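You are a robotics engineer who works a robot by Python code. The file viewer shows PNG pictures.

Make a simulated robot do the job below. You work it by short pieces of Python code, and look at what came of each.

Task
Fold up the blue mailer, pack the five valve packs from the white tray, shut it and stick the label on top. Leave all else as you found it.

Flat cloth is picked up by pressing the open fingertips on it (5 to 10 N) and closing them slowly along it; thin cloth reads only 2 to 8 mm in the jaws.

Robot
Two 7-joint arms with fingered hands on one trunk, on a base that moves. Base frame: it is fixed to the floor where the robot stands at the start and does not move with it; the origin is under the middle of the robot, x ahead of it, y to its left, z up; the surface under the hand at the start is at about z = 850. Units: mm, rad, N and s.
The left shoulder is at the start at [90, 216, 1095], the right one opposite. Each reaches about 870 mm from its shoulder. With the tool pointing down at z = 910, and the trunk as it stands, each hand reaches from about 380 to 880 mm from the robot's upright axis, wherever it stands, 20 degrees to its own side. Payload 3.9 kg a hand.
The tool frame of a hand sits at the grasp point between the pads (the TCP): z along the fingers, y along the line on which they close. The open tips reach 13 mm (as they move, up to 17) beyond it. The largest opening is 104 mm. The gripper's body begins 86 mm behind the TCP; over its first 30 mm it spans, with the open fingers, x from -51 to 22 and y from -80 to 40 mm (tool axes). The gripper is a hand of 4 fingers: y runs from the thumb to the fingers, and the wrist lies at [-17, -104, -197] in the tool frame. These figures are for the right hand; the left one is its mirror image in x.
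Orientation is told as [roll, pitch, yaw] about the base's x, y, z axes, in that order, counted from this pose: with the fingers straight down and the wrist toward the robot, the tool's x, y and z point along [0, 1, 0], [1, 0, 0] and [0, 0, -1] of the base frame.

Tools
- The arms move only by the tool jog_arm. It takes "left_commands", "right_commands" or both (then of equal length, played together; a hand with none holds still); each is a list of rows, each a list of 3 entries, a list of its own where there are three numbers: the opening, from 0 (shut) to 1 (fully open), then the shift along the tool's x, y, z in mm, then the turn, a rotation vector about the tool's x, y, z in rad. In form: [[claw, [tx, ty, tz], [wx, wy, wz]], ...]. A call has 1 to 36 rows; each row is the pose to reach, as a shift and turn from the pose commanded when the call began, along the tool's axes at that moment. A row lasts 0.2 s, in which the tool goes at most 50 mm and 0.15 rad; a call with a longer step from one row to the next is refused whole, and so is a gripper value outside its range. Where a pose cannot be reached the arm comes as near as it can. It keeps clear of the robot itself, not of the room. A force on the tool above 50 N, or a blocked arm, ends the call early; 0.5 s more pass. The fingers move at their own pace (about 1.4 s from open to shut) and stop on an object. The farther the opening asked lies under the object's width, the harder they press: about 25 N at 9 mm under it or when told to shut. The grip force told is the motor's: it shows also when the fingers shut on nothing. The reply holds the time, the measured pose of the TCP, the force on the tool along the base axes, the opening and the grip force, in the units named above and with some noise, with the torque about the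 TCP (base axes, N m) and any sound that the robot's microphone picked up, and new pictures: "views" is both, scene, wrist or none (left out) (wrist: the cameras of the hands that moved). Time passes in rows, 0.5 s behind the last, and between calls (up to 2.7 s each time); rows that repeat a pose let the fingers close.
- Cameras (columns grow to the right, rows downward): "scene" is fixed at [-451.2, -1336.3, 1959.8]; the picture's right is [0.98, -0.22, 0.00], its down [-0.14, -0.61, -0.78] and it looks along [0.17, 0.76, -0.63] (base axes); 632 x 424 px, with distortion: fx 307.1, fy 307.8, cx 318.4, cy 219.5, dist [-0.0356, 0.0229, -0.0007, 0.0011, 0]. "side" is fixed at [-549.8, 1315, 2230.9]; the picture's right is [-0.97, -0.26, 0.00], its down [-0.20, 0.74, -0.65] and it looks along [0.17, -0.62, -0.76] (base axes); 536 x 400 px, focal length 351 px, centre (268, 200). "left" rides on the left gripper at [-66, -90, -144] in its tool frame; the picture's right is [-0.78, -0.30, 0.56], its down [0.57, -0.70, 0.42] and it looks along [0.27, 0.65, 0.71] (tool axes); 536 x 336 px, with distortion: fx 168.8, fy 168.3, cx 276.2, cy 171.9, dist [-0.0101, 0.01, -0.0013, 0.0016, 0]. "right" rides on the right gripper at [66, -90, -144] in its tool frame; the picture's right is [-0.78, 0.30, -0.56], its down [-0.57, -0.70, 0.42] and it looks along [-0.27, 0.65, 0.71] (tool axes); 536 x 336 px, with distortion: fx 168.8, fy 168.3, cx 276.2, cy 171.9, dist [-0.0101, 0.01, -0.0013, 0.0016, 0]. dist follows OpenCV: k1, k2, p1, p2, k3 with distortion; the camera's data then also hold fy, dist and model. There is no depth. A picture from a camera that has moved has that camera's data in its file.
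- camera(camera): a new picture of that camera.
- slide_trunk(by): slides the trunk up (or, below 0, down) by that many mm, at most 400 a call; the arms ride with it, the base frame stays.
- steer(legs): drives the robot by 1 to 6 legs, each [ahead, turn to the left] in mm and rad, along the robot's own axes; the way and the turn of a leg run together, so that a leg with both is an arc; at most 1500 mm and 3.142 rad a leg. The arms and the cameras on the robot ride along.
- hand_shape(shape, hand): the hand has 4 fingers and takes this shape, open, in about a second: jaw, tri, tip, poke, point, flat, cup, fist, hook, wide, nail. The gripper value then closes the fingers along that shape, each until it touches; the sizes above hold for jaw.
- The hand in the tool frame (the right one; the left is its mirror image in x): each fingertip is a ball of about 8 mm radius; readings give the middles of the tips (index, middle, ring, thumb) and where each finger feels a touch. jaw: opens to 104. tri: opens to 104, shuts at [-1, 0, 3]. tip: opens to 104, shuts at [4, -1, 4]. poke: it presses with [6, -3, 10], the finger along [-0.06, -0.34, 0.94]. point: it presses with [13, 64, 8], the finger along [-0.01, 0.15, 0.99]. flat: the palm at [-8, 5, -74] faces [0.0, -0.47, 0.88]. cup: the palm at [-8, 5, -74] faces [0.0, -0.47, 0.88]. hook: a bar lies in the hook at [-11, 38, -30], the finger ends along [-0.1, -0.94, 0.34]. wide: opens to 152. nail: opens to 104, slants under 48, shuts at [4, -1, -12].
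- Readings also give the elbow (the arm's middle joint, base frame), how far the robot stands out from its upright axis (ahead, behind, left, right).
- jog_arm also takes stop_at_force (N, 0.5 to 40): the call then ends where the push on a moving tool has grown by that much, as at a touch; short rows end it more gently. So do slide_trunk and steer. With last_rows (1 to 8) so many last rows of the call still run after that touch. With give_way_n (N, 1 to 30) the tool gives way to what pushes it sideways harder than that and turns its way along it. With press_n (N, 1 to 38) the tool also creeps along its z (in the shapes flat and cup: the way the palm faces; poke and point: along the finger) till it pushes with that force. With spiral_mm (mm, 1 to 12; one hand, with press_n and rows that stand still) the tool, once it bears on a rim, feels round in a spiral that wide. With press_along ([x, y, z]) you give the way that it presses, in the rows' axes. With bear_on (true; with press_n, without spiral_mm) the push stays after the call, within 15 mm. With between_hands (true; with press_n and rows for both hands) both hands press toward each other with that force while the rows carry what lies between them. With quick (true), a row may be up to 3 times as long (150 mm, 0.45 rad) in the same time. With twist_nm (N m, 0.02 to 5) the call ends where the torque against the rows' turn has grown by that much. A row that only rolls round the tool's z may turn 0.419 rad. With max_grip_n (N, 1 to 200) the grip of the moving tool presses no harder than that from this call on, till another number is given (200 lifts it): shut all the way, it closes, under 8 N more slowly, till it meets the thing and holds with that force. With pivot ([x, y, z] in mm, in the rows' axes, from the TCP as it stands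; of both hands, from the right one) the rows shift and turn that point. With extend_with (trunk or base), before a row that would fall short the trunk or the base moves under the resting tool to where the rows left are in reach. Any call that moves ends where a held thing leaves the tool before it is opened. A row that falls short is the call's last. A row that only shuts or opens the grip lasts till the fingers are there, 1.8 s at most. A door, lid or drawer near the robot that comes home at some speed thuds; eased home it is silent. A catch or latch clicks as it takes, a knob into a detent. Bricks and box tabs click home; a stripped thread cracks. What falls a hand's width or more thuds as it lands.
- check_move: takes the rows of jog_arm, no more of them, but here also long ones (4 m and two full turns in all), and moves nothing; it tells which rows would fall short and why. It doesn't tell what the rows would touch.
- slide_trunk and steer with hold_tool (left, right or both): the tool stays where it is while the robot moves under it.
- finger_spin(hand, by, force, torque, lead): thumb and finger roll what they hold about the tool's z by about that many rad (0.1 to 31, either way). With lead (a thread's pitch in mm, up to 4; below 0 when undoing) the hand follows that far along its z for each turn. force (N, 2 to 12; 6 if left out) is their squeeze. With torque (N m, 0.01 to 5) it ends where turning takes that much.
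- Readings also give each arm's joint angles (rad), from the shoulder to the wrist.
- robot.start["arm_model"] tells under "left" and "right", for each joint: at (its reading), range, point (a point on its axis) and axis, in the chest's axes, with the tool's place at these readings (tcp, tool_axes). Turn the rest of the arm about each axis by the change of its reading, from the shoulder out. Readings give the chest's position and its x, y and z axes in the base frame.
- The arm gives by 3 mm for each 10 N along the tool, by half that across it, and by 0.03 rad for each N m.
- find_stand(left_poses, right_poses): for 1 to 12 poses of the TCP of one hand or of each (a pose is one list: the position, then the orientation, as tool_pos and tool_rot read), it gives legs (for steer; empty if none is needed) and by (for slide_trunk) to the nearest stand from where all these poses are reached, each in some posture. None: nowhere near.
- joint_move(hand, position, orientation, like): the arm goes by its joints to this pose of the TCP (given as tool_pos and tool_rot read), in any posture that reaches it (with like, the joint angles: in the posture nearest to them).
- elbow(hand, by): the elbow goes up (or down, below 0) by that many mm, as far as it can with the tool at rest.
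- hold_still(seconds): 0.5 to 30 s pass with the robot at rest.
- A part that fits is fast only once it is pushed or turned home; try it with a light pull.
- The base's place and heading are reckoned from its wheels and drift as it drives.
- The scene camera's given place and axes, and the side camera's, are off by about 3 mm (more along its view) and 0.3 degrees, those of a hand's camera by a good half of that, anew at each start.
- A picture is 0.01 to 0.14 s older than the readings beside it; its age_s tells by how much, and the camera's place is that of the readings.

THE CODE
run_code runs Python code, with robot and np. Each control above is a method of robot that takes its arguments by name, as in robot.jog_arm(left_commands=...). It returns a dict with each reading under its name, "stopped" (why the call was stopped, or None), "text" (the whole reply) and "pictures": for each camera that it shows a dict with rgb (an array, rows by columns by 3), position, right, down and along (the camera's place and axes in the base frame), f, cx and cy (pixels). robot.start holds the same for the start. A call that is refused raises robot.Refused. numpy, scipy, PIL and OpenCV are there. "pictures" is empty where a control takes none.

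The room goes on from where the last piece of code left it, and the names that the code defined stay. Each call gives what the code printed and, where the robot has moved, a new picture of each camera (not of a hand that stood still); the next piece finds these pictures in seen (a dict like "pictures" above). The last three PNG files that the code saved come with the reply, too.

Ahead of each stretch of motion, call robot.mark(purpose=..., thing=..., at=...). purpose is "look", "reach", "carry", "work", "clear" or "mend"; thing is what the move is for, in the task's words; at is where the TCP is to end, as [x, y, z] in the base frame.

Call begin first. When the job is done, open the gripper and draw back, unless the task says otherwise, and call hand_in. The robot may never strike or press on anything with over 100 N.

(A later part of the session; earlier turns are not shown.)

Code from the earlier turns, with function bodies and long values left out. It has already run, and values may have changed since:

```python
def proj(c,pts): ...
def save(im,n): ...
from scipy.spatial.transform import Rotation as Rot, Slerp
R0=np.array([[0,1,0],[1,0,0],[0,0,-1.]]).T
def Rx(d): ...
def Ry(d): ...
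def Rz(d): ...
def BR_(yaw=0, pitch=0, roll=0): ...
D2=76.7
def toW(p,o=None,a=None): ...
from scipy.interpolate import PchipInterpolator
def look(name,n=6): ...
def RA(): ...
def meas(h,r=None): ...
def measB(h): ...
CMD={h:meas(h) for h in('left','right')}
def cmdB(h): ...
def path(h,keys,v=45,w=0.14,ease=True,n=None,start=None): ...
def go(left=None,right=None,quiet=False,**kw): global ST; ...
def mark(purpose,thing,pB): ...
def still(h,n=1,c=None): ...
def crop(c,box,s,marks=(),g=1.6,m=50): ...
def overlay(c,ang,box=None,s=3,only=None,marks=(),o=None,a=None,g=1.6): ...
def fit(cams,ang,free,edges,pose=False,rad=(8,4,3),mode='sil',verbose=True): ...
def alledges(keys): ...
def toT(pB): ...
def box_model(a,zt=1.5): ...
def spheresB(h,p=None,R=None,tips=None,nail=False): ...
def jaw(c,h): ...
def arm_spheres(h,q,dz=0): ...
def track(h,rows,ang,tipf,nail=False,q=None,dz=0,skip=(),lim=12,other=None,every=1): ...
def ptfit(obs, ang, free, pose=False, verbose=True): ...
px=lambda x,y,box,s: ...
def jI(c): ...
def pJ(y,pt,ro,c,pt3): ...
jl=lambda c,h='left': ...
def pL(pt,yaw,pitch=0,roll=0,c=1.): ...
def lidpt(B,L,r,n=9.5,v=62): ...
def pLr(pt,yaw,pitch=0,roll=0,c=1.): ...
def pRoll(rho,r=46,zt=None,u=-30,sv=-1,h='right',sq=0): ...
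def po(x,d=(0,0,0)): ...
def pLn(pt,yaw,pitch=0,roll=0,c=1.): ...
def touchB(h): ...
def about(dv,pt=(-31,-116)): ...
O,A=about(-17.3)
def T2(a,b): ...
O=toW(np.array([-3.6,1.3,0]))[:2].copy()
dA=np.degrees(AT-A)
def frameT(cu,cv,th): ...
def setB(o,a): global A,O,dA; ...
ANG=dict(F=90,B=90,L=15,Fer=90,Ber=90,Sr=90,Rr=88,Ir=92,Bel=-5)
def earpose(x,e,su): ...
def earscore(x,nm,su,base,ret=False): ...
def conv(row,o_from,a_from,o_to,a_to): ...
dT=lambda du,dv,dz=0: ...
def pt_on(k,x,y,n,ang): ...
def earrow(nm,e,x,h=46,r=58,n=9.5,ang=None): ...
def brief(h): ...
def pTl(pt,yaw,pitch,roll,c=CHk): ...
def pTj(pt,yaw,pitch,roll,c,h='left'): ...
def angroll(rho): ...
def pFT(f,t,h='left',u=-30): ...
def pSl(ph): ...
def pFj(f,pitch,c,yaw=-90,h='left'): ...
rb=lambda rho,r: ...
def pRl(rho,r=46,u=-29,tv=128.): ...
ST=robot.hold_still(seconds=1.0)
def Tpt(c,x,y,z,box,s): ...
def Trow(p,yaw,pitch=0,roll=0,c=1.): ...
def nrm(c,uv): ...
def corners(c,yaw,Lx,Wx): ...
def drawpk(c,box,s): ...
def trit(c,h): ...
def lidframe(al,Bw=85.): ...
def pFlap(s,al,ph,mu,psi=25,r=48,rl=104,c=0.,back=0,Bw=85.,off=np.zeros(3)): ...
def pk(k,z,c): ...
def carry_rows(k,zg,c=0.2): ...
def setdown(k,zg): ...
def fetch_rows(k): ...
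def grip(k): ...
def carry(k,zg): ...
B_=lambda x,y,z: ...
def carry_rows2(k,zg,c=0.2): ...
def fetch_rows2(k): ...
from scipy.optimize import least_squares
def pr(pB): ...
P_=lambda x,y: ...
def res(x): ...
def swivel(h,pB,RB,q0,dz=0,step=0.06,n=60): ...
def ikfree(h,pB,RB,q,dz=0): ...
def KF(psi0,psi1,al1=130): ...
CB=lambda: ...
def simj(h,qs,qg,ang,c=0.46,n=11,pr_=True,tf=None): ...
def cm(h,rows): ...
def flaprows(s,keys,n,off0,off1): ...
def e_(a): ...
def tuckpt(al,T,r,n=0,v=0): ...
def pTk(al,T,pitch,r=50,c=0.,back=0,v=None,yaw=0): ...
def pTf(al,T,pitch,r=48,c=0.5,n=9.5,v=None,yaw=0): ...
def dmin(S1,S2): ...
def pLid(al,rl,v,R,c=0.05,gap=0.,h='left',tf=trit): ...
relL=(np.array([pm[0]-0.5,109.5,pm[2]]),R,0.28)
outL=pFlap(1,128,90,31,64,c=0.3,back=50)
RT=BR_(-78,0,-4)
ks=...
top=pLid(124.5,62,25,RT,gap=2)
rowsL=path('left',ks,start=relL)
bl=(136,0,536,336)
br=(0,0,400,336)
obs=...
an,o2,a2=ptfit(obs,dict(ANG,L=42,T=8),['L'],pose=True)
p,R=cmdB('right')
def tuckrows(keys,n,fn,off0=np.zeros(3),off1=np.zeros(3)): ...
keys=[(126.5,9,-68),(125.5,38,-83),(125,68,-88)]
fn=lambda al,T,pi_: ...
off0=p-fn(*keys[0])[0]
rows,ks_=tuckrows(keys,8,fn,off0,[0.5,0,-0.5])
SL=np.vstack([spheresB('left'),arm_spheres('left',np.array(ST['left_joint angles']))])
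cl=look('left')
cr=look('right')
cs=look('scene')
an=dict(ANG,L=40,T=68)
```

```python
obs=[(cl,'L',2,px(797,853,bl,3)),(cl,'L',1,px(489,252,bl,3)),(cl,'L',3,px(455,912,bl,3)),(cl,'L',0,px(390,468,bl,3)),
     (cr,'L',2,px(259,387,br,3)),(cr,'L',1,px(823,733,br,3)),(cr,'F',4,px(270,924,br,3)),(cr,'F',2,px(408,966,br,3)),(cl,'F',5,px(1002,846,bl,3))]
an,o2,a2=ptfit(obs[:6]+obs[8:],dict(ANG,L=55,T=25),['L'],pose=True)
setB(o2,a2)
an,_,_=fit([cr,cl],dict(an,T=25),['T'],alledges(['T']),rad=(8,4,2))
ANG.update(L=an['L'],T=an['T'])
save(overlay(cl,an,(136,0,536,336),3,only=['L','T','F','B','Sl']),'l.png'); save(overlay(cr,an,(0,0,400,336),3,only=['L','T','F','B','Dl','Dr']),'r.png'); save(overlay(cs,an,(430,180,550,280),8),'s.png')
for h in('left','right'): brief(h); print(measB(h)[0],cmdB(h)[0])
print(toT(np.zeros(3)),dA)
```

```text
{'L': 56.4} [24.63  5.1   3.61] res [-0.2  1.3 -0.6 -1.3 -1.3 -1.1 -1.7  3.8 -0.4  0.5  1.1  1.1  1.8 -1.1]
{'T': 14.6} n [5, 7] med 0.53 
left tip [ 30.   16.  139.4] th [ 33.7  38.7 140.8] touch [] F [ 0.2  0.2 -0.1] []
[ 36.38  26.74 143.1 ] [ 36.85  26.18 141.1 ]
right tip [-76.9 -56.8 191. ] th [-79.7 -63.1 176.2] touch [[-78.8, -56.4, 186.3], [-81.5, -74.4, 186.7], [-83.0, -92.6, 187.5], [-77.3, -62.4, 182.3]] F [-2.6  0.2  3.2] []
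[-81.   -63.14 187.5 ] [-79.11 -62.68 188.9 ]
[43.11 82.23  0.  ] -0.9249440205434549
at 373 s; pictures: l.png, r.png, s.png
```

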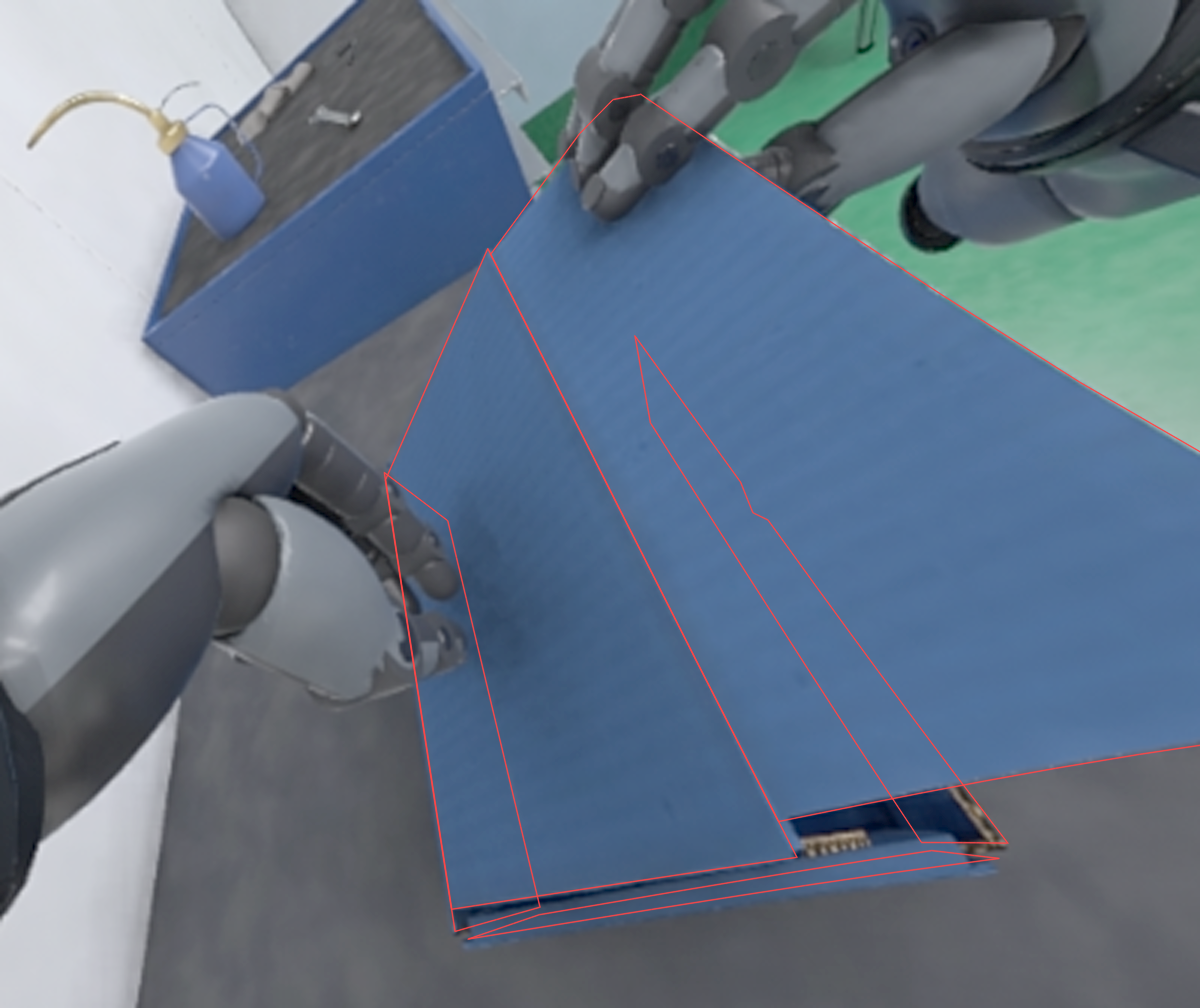

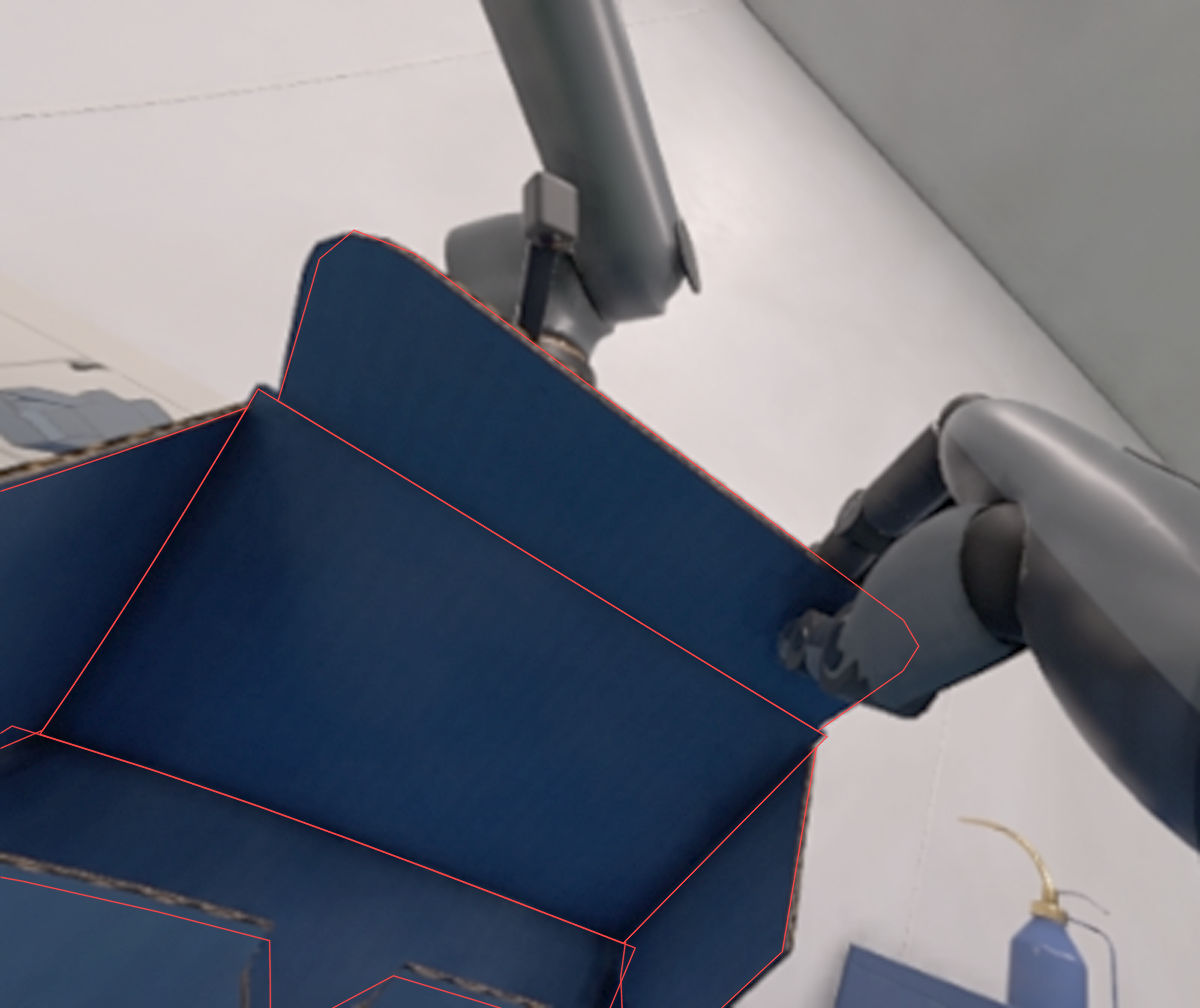

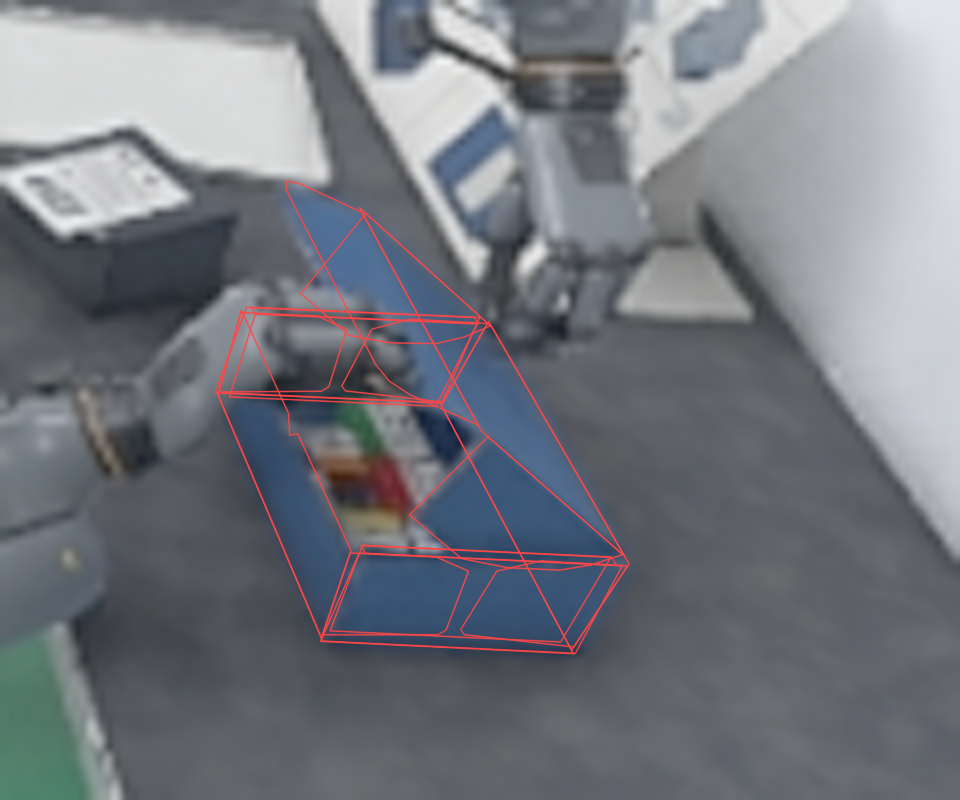

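```python
p,R=cmdB('right'); VT=p[1]
tgt=pTk(131,10,-76,r=47.5,yaw=-1.5); tgt=(tgt[0]+[-70,0,1.5],tgt[1],0.)
rowsR=path('right',[tgt],n=6)
pl,Rl_=cmdB('left'); RT=BR_(-80,0,-3)
lt=pLid(131,15,-15,RT,gap=16); lt=(lt[0]+[-70,0,0],RT,0.05)
rowsL=still('left',2)+path('left',[lt],n=4)
print(tgt[0],lt[0],cm('right',rowsR),cm('left',rowsL))
mark('mend','mailer',tgt[0])
go(rowsL,rowsR,quiet=True)
for h in('left','right'): brief(h); print(measB(h)[0],cmdB(h)[0],ST[h+'_opening'],ST[h+'_finger_force'],np.round(RA().T@np.array(ST[h+'_torque']),2))
cl=look('left'); cr=look('right'); cs=look('scene')
an=dict(ANG,L=46,T=10); o2=toW(np.array([-70,0,0.]))[:2]
save(overlay(cl,an,bl,3,only=['L','T','F','B','Sl'],o=o2,a=A),'l.png'); save(overlay(cr,an,br,3,only=['L','T','F','B','Dl','Dr'],o=o2,a=A),'r.png'); save(overlay(cs,an,(430,180,550,280),8,o=o2,a=A),'s.png')
```

```text
[-125.44  -62.59  222.16] [ 25.07 -12.03 111.91] every row is in reach every row is in reach
left tip [ 21.8 -22.9 109.5] th [ 25.3  -0.2 111. ] touch [] F [ 0.1 -0.1 -0.5] []
[ 28.09 -12.12 113.3 ] [ 25.07 -12.03 111.91] 3.8 0.1 [-0.01  0.01 -0.01]
right tip [-120.1  -58.2  222. ] th [-125.8  -64.5  208.1] touch [[-122.2, -57.3, 217.5], [-124.8, -75.8, 218.3], [-126.2, -94.5, 218.9], [-122.5, -64.3, 212.6]] F [ 0.3  0.3 -0.4] []
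[-124.68  -64.63  219.4 ] [-125.44  -62.59  222.16] 0.8 16.1 [-0.05  0.13 -0.06]
at 376 s; pictures: scene, right, left, side, l.png, r.png, s.png
```

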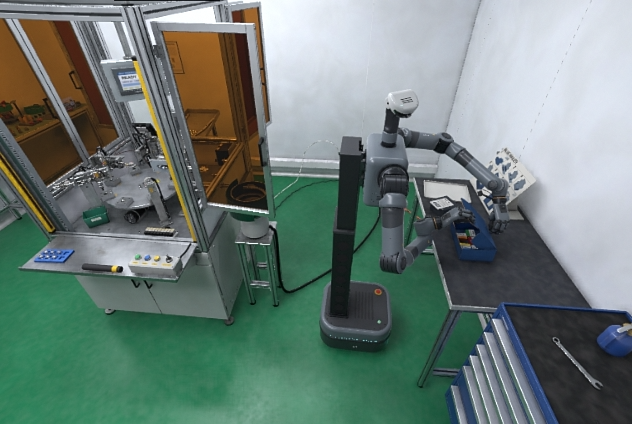

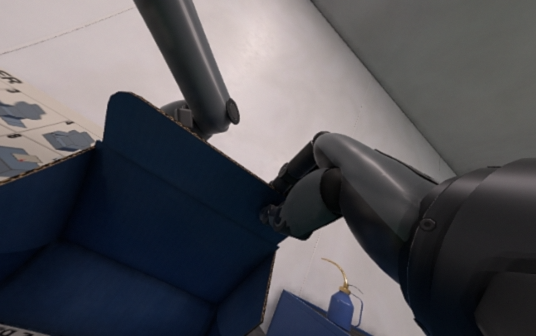

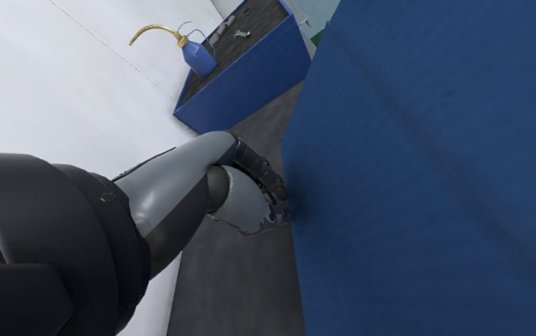

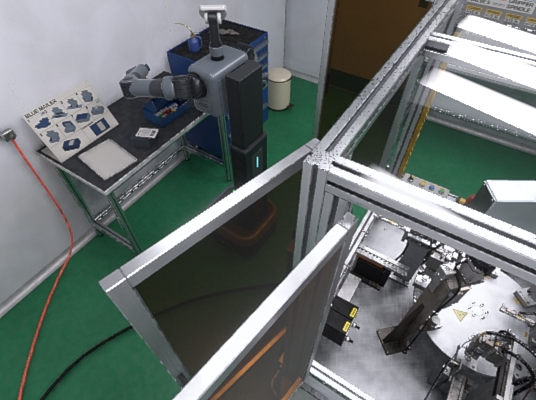

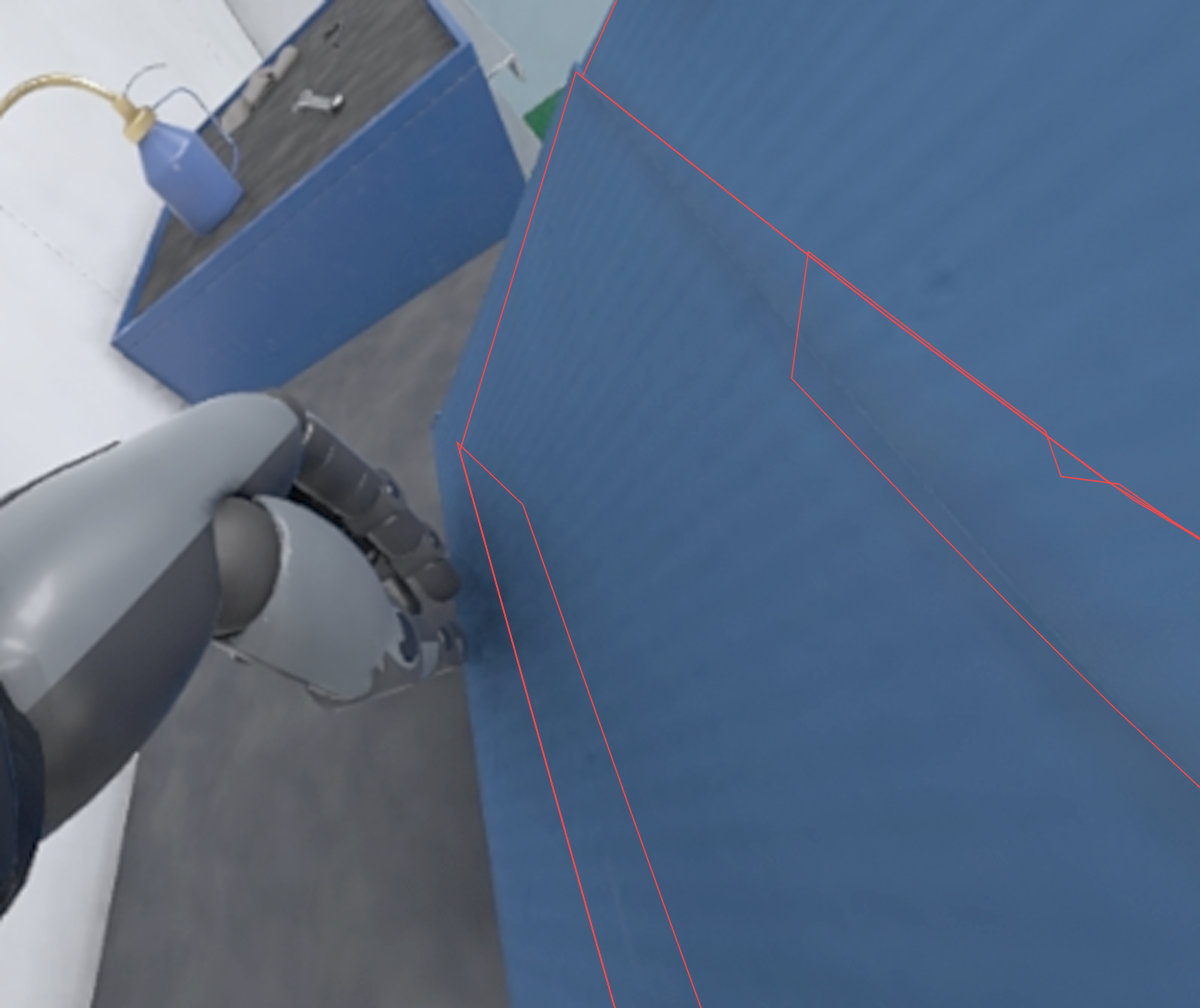

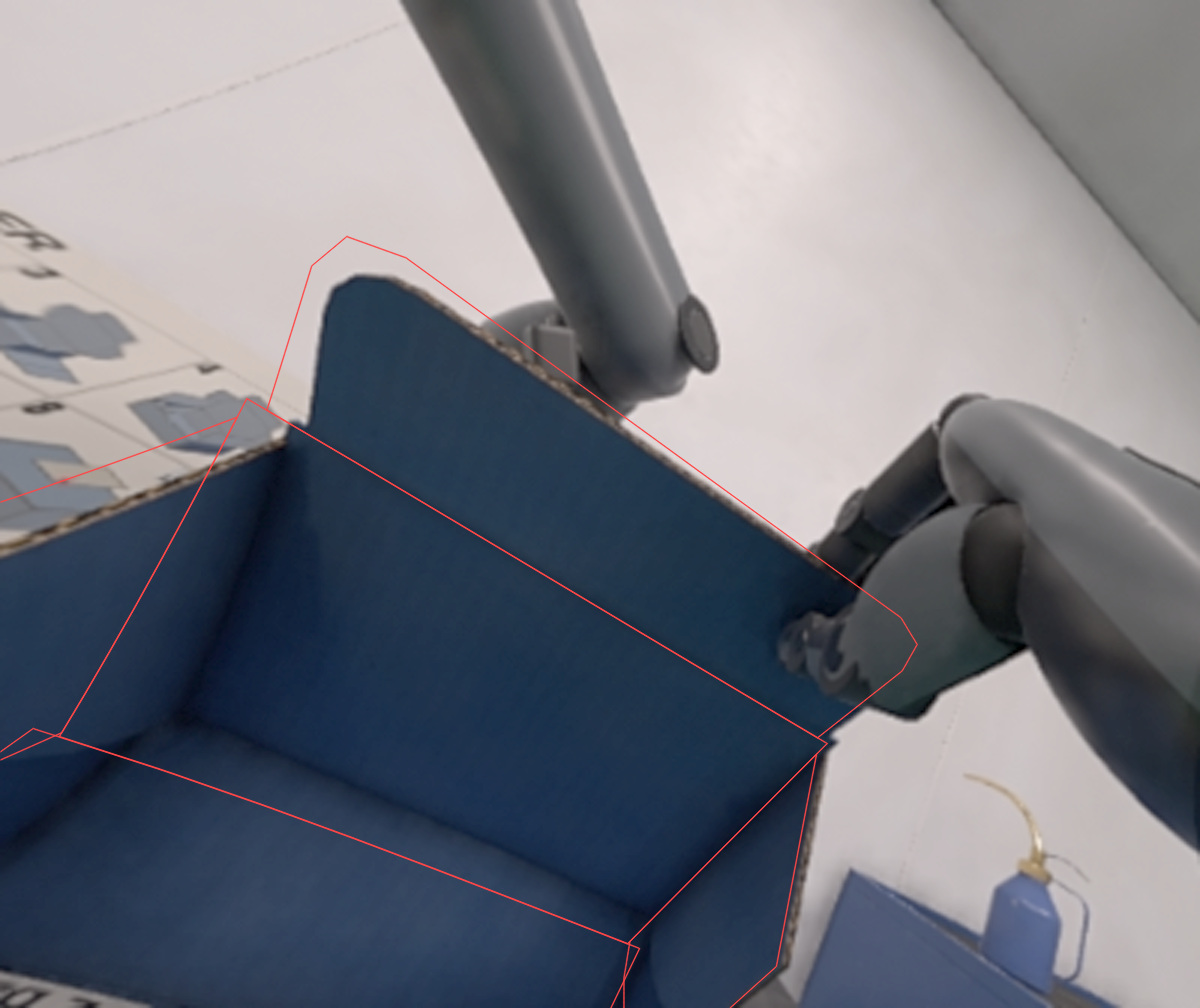

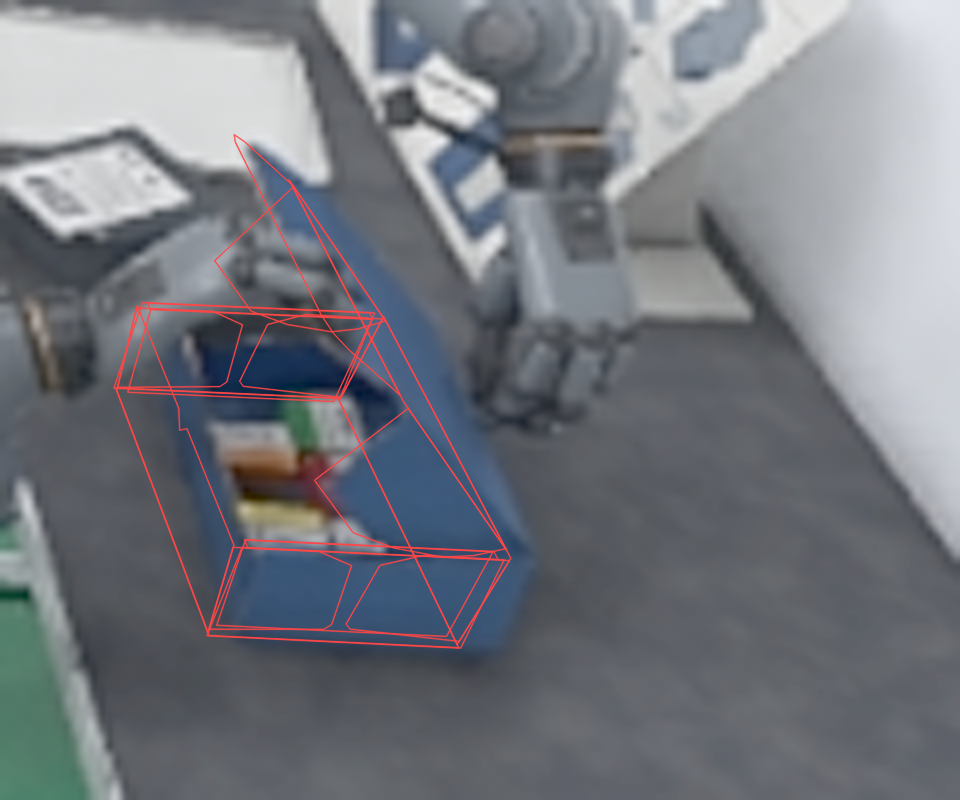

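```python
bs=(430,180,550,280)
def fit6(pts,lines,ang,free,x0):
    def un(x):
        a=dict(ang); a.update(zip(free,x[5:])); P,_=box_model(a)
        Rm=Rz(x[2])@Ry(-x[3])@Rx(x[4]); piv=np.array([-D2,0,0.])
        return a,P,(lambda q:toW((np.array(q,float)-piv)@Rm.T+piv+[x[0],x[1],0]))
    def res(x):
        a,P,f=un(x); r=[]
        for c,k,i,q,w in pts: r+=list((proj(c,f(P[k][i] if isinstance(k,str) else k)).ravel()-q)*w)
        for c,k,i,j,q in lines:
            vv=proj(c,f(np.linspace(P[k][i],P[k][j],60))); m=np.argmin(np.linalg.norm(vv[:-1]-q,axis=1)); d=vv[m+1]-vv[m]; d/=np.linalg.norm(d); e=q-vv[m]; r.append(d[0]*e[1]-d[1]*e[0])
        r.append(x[4]*2); return np.array(r)
    so=least_squares(res,x0,loss='soft_l1'); print(so.x.round(1),so.fun.round(1)); return so.x
pts=[(cl,'L',1,px(578,65,bl,3),1),(cl,'L',0,px(437,420,bl,3),1),(cr,'L',2,px(290,421,br,3),1),(cr,'L',1,px(836,741,br,3),1),(cr,'L',3,px(180,718,br,3),.5),(cr,'L',0,px(648,912,br,3),.5),
     (cs,[-78,-121,1],0,px(232,640,bs,8),1),(cs,[78,-121,1],0,px(490,655,bs,8),1),(cs,[82,-121,78],0,px(535,560,bs,8),1)]
lines=[(cl,'L',0,3,px(512,1006,bl,3)),(cl,'L',1,2,px(985,555,bl,3)),(cr,'T',3,4,px(620,420,br,3)),(cr,'T',3,4,px(450,315,br,3))]
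x=fit6(pts,lines,dict(ANG),['L','T'],[-55,0,-5,0,0,48,10])
save(np.hstack([crop(cs,(445,205,510,270),14),crop(look('side'),(135,70,200,135),14)]),'s.png')
```

```text
[-48.6   1.8  -4.9   3.5   0.1  46.9   6.7] [-0.4 -2.  -0.5  3.8 -0.3  0.7 -0.6  0.4  0.1 -0.6  1.3  1.7 -1.1 -0.6 -0.1 -0.3 -0.3  0.3 -0.1  0.   1.5 -1.2  0.1]
at 376 s; pictures: s.png
```

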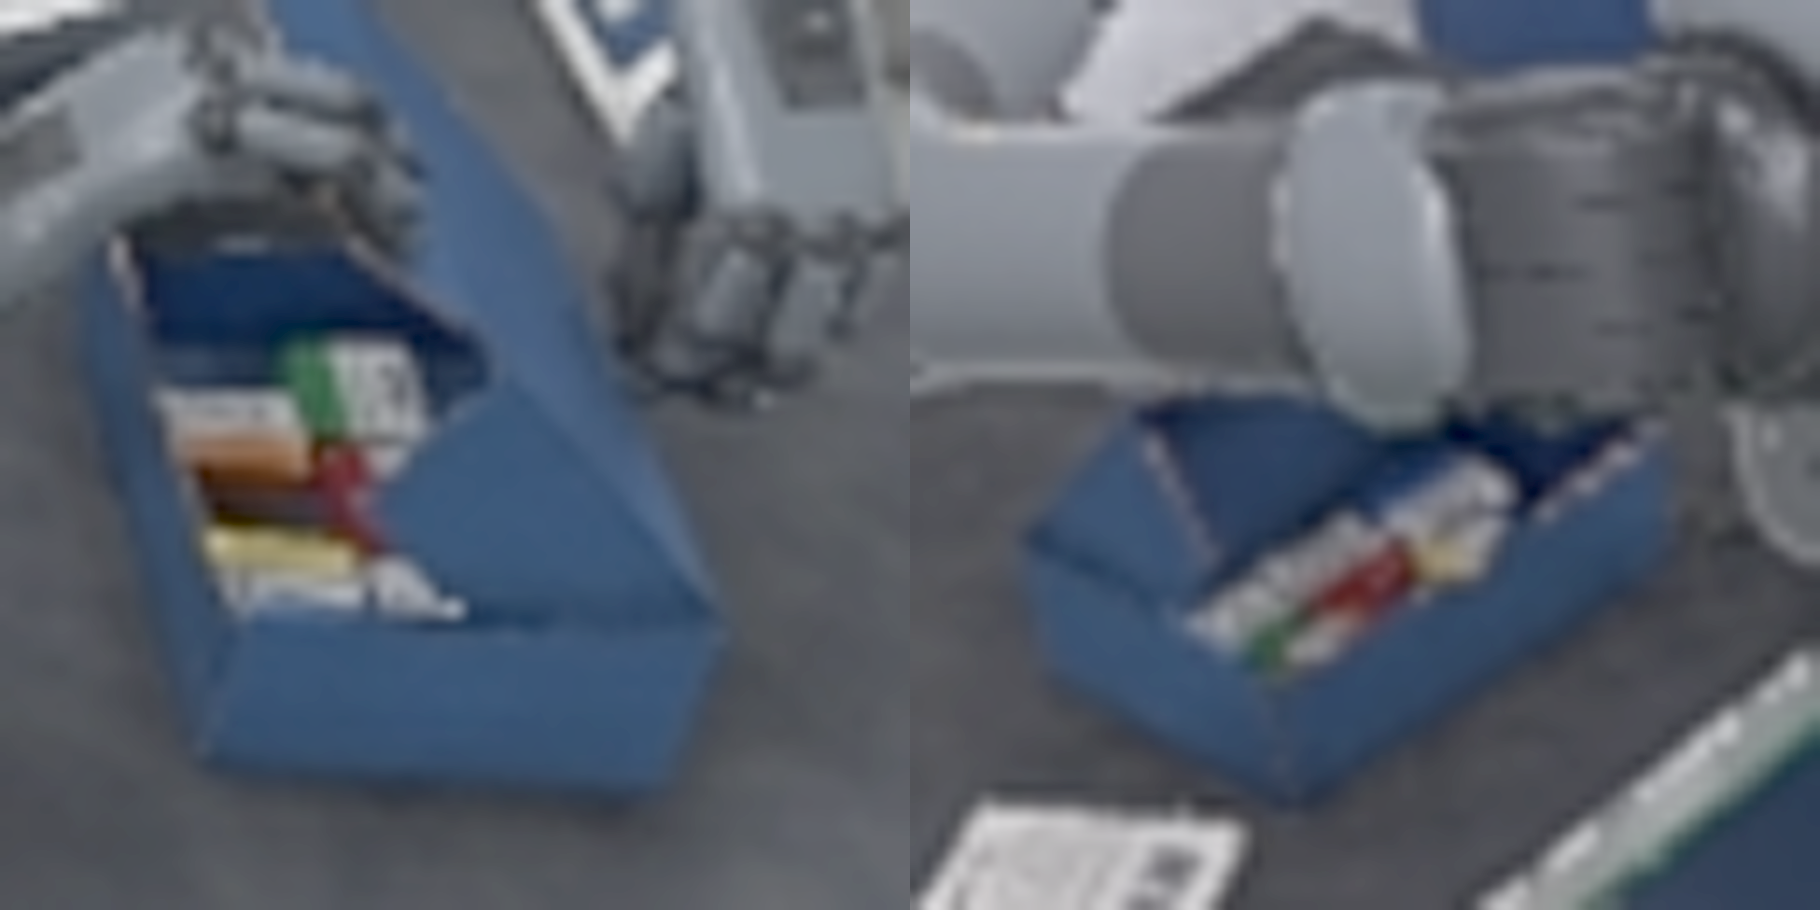

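```python
cB=np.array([-D2+x[0],x[1],0])+Rz(x[2])@np.array([D2,0,0]); setB(toW(cB)[:2],A+np.radians(x[2]))
ANG.update(L=47,T=8)
p,R=cmdB('right'); pm,_=measB('right'); print(p,pm,measB('left')[0],Rot.from_matrix(R@R0.T).as_euler('xyz',degrees=True))
VT=pm[1]
tgt=pTk(131.5,12,-77,r=48,yaw=1.5); tgt=(tgt[0]+[0,0,1.5],tgt[1],0.)
RT=BR_(-78,0,-3)
lt=pLid(131.5,16,-18,RT,gap=-2.5); print(tgt[0],lt[0])
CMD['left']=meas('left')
rowsR=path('right',[tgt],n=4); rowsL=path('left',[lt],n=4)
mark('mend','mailer',lt[0])
go(rowsL,rowsR,quiet=True)
for h in('left','right'): brief(h); print(measB(h)[0],cmdB(h)[0],ST[h+'_opening'],ST[h+'_finger_force'],np.round(RA().T@np.array(ST[h+'_torque']),2))
cl=look('left'); cr=look('right'); cs=look('scene')
an=dict(ANG,L=46.5,T=12)
save(overlay(cl,an,bl,3,only=['L','T','F','B','Sl']),'l.png'); save(overlay(cr,an,br,3,only=['L','T','F','B','Dl','Dr']),'r.png'); save(overlay(cs,an,bs,8),'s.png')
```

```text
[-71.34 -64.12 222.16] [-70.42 -66.08 219.4 ] [ 77.34  -0.77 113.3 ] [  0.   -76.     3.38]
[-58.11 -66.17 219.89] [ 79.97 -15.09 100.33]
left tip [ 71.2 -24.1  98.1] th [75.1 -2.1 99.1] touch [[67.1, -25.8, 90.1], None, None, None] F [2.8 0.1 3.1] []
[ 78.18 -13.87 101.4 ] [ 79.97 -15.09 100.33] 4.4 0.1 [-0.02  0.    0.02]
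right tip [-56.2 -58.  221.7] th [-60.9 -65.7 207.7] touch [[-58.8, -58.6, 218.4], [-61.0, -76.8, 218.1], [-61.0, -95.8, 218.7], [-56.9, -65.6, 212.2]] F [-2.7  2.4  1.2] []
[-60.01 -65.76 219.  ] [-58.11 -66.17 219.89] 0.8 15.9 [ 0.    0.22 -0.01]
at 377 s; pictures: scene, right, left, side, l.png, r.png, s.png
```

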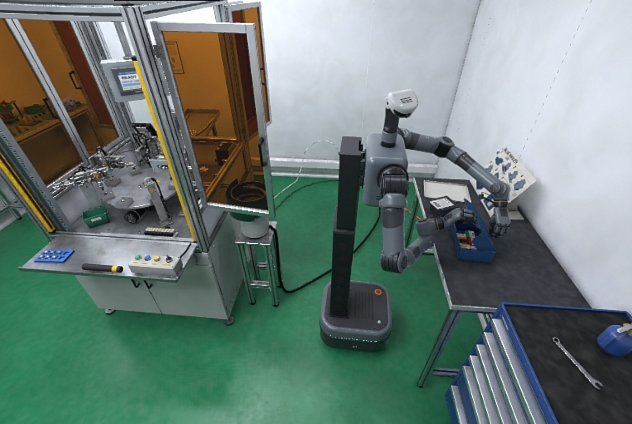

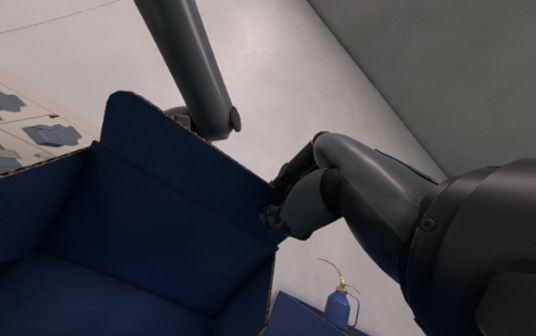

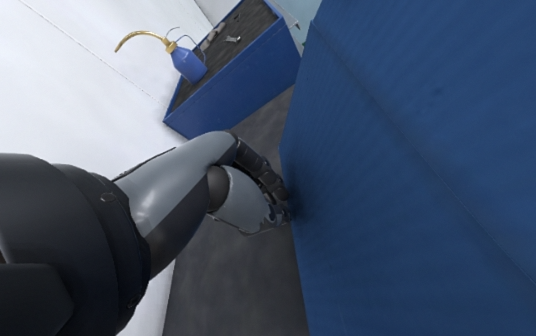

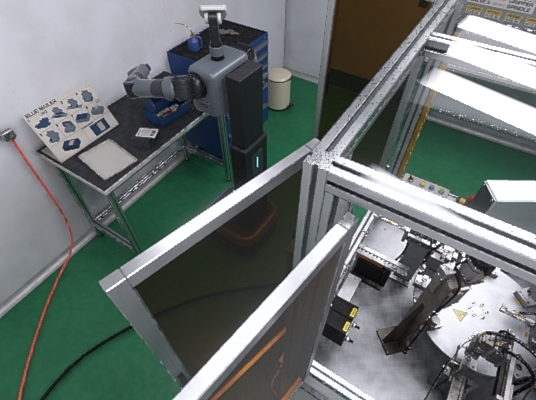

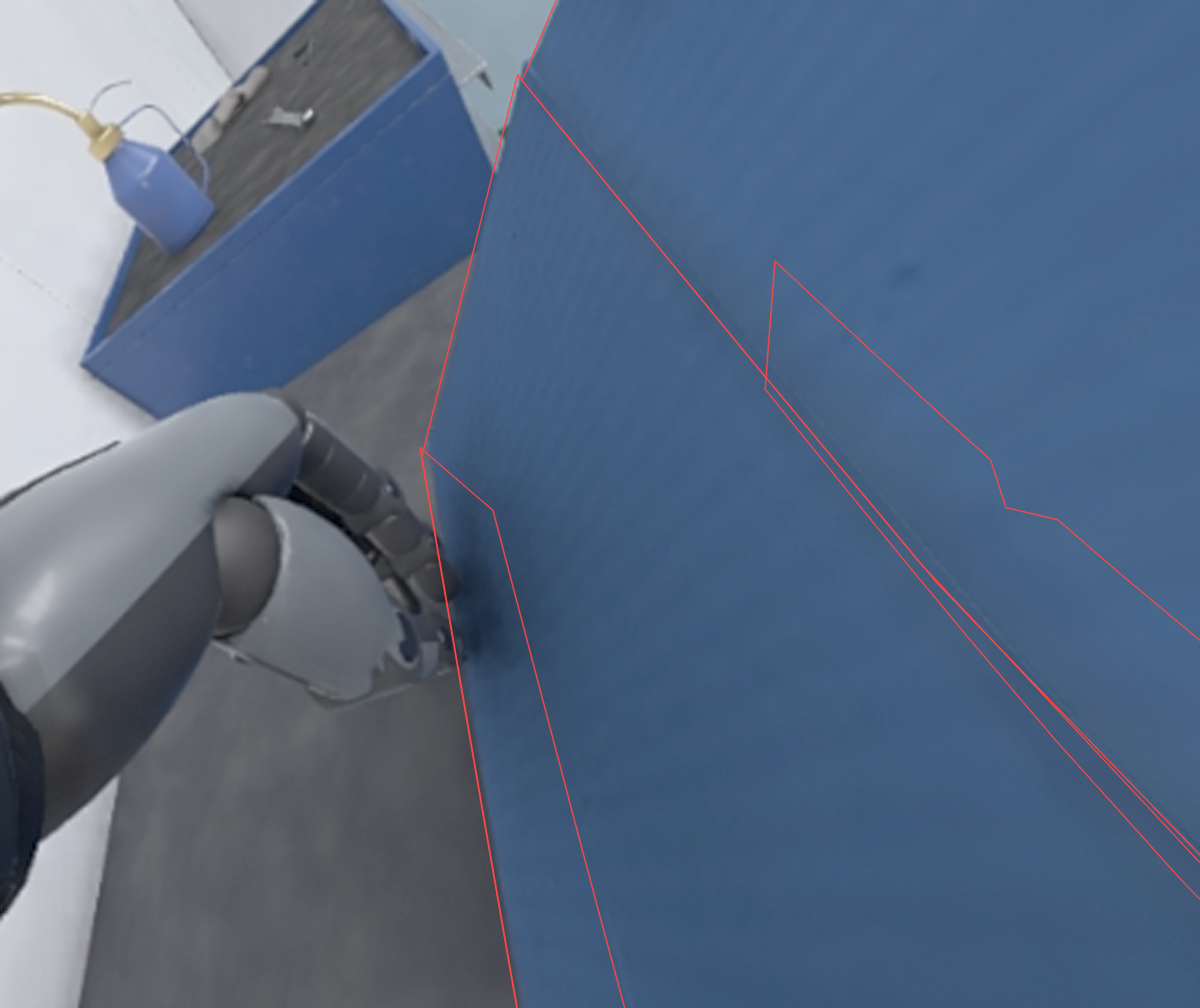

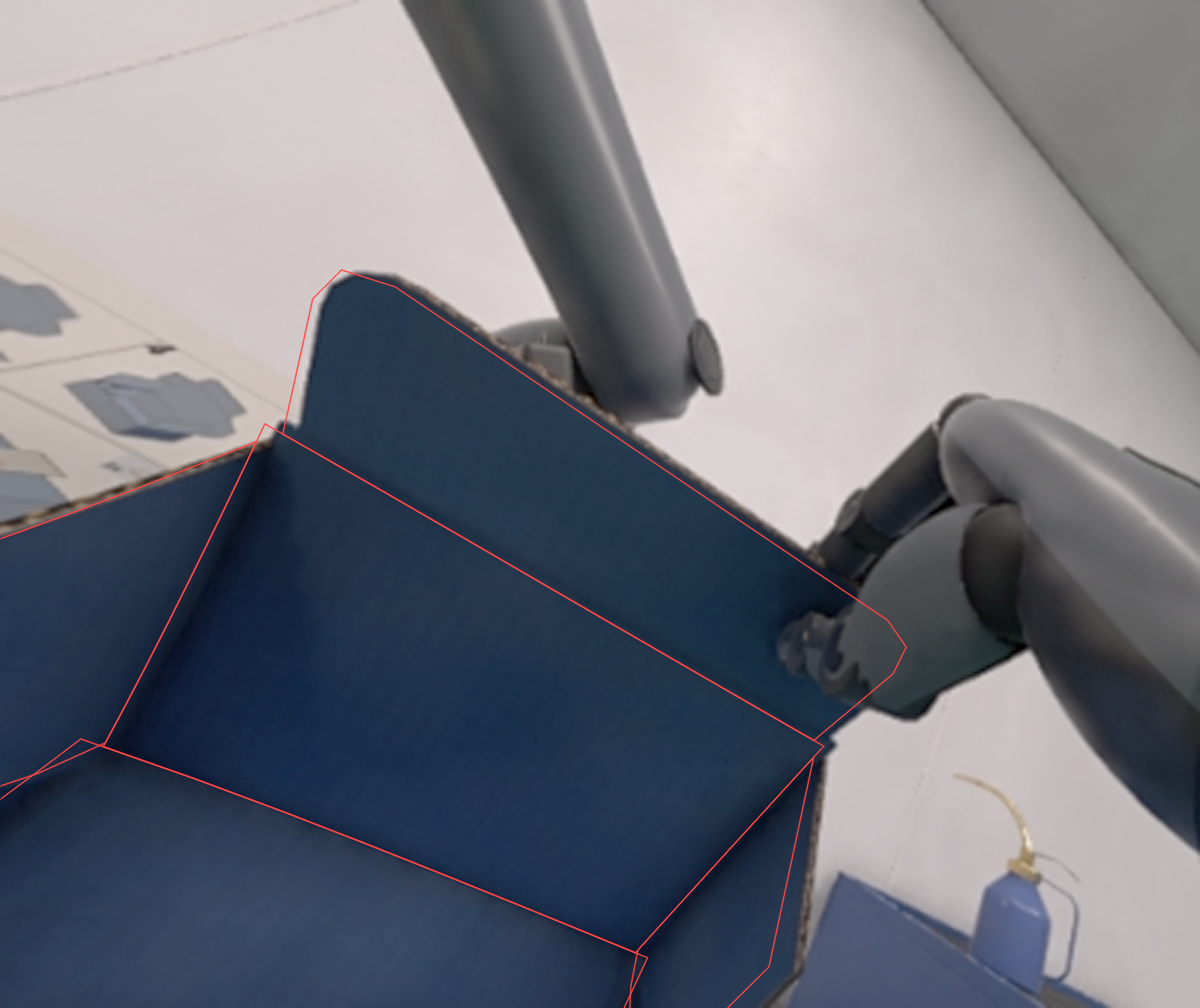

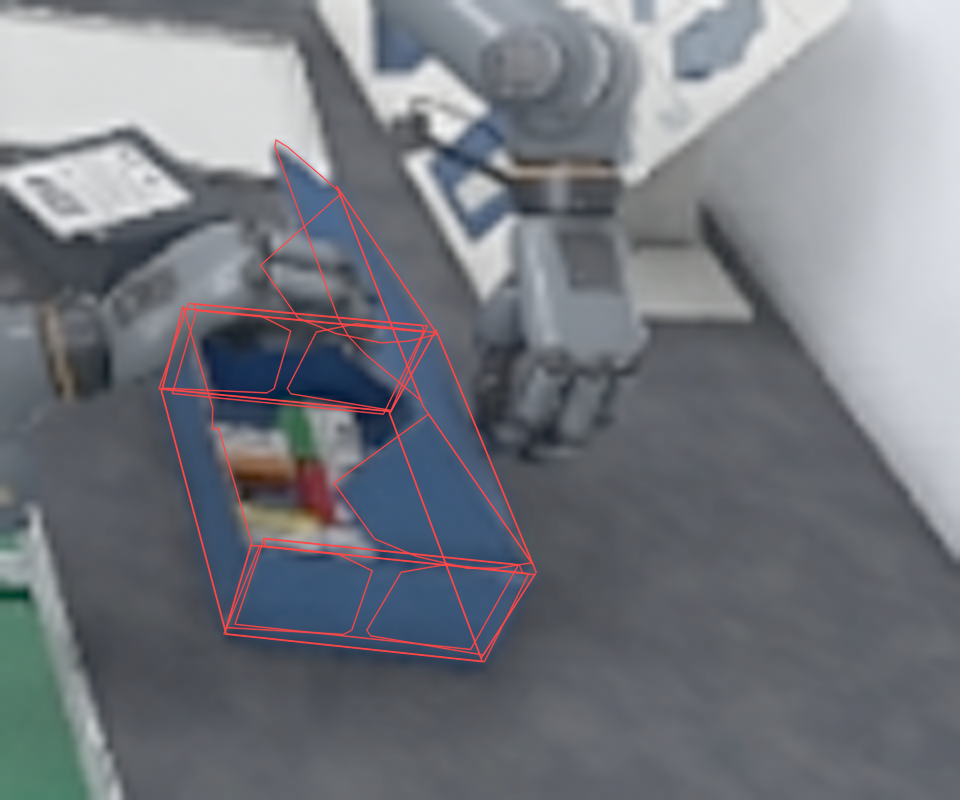

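```python
p,R=cmdB('right'); VT=p[1]+1.2
keys=[(131.5,12,-77),(130,42,-87),(129,73,-90)]
fn=lambda al,T,pi_:pTk(al,T,pi_,r=48,yaw=1.5)
off0=p-fn(*keys[0])[0]
rows,ks_=tuckrows(keys,9,fn,off0,[1.5,0,-2])
pl,Rl_=cmdB('left'); rowsL=[(pl+[-1,0,-2.5],Rl_,0.05)]*9
SL=np.vstack([spheresB('left'),arm_spheres('left',np.array(ST['left_joint angles']))])
track('right',rows,lambda i:dict(ANG,L=ks_[i][0]-85,T=ks_[i][1]),jaw,other=SL,lim=25,every=4,skip=('T',))
mark('work','tuck flap of the lid',rows[-1][0])
go(rowsL,rows,quiet=True)
for h in('left','right'): brief(h); print(measB(h)[0],cmdB(h)[0],ST[h+'_opening'],ST[h+'_finger_force'],np.round(RA().T@np.array(ST[h+'_torque']),2))
cl=look('left'); cr=look('right'); cs=look('scene')
an=dict(ANG,L=44,T=73)
save(overlay(cl,an,bl,3,only=['L','T','F','B','Sl']),'l.png'); save(overlay(cr,an,br,3,only=['L','T','F','B','Dl','Dr']),'r.png'); save(overlay(cs,an,bs,8),'s.png')
```

```text
0 [-59. -66. 217.] q [ 0.1  0.6 -1.   1.8 -1.8 -1.2  2.1]   | 
4 [-63. -66. 195.] q [ 0.1  0.6 -1.   1.6 -2.  -1.3  2.2]   | 
8 [-58. -65. 173.] q [ 0.1  0.5 -1.   1.5 -2.  -1.4  2.3]   | 
left tip [ 72.7 -24.8  97.1] th [75.5 -1.1 98.4] touch [[68.5, -26.1, 88.9], None, None, None] F [6.7 2.9 3.6] []
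[ 78.67 -12.92 100.7 ] [ 78.97 -15.09  97.83] 4.4 0.0 [-0.01 -0.06  0.06]
right tip [-60.4 -59.2 182.4] th [-60.4 -66.8 168. ] touch [[-57.2, -59.2, 177.6], [-56.3, -79.4, 178.4], [-60.8, -96.4, 177.6], [-83.2, -67.2, 166.2]] F [-11.   -1.7  10. ] []
[-63.44 -66.89 178.7 ] [-57.62 -65.06 173.3 ] 0.0 16.0 [-0.08 -0.35 -0.04]
at 379 s; pictures: scene, right, side, l.png, r.png, s.png
```

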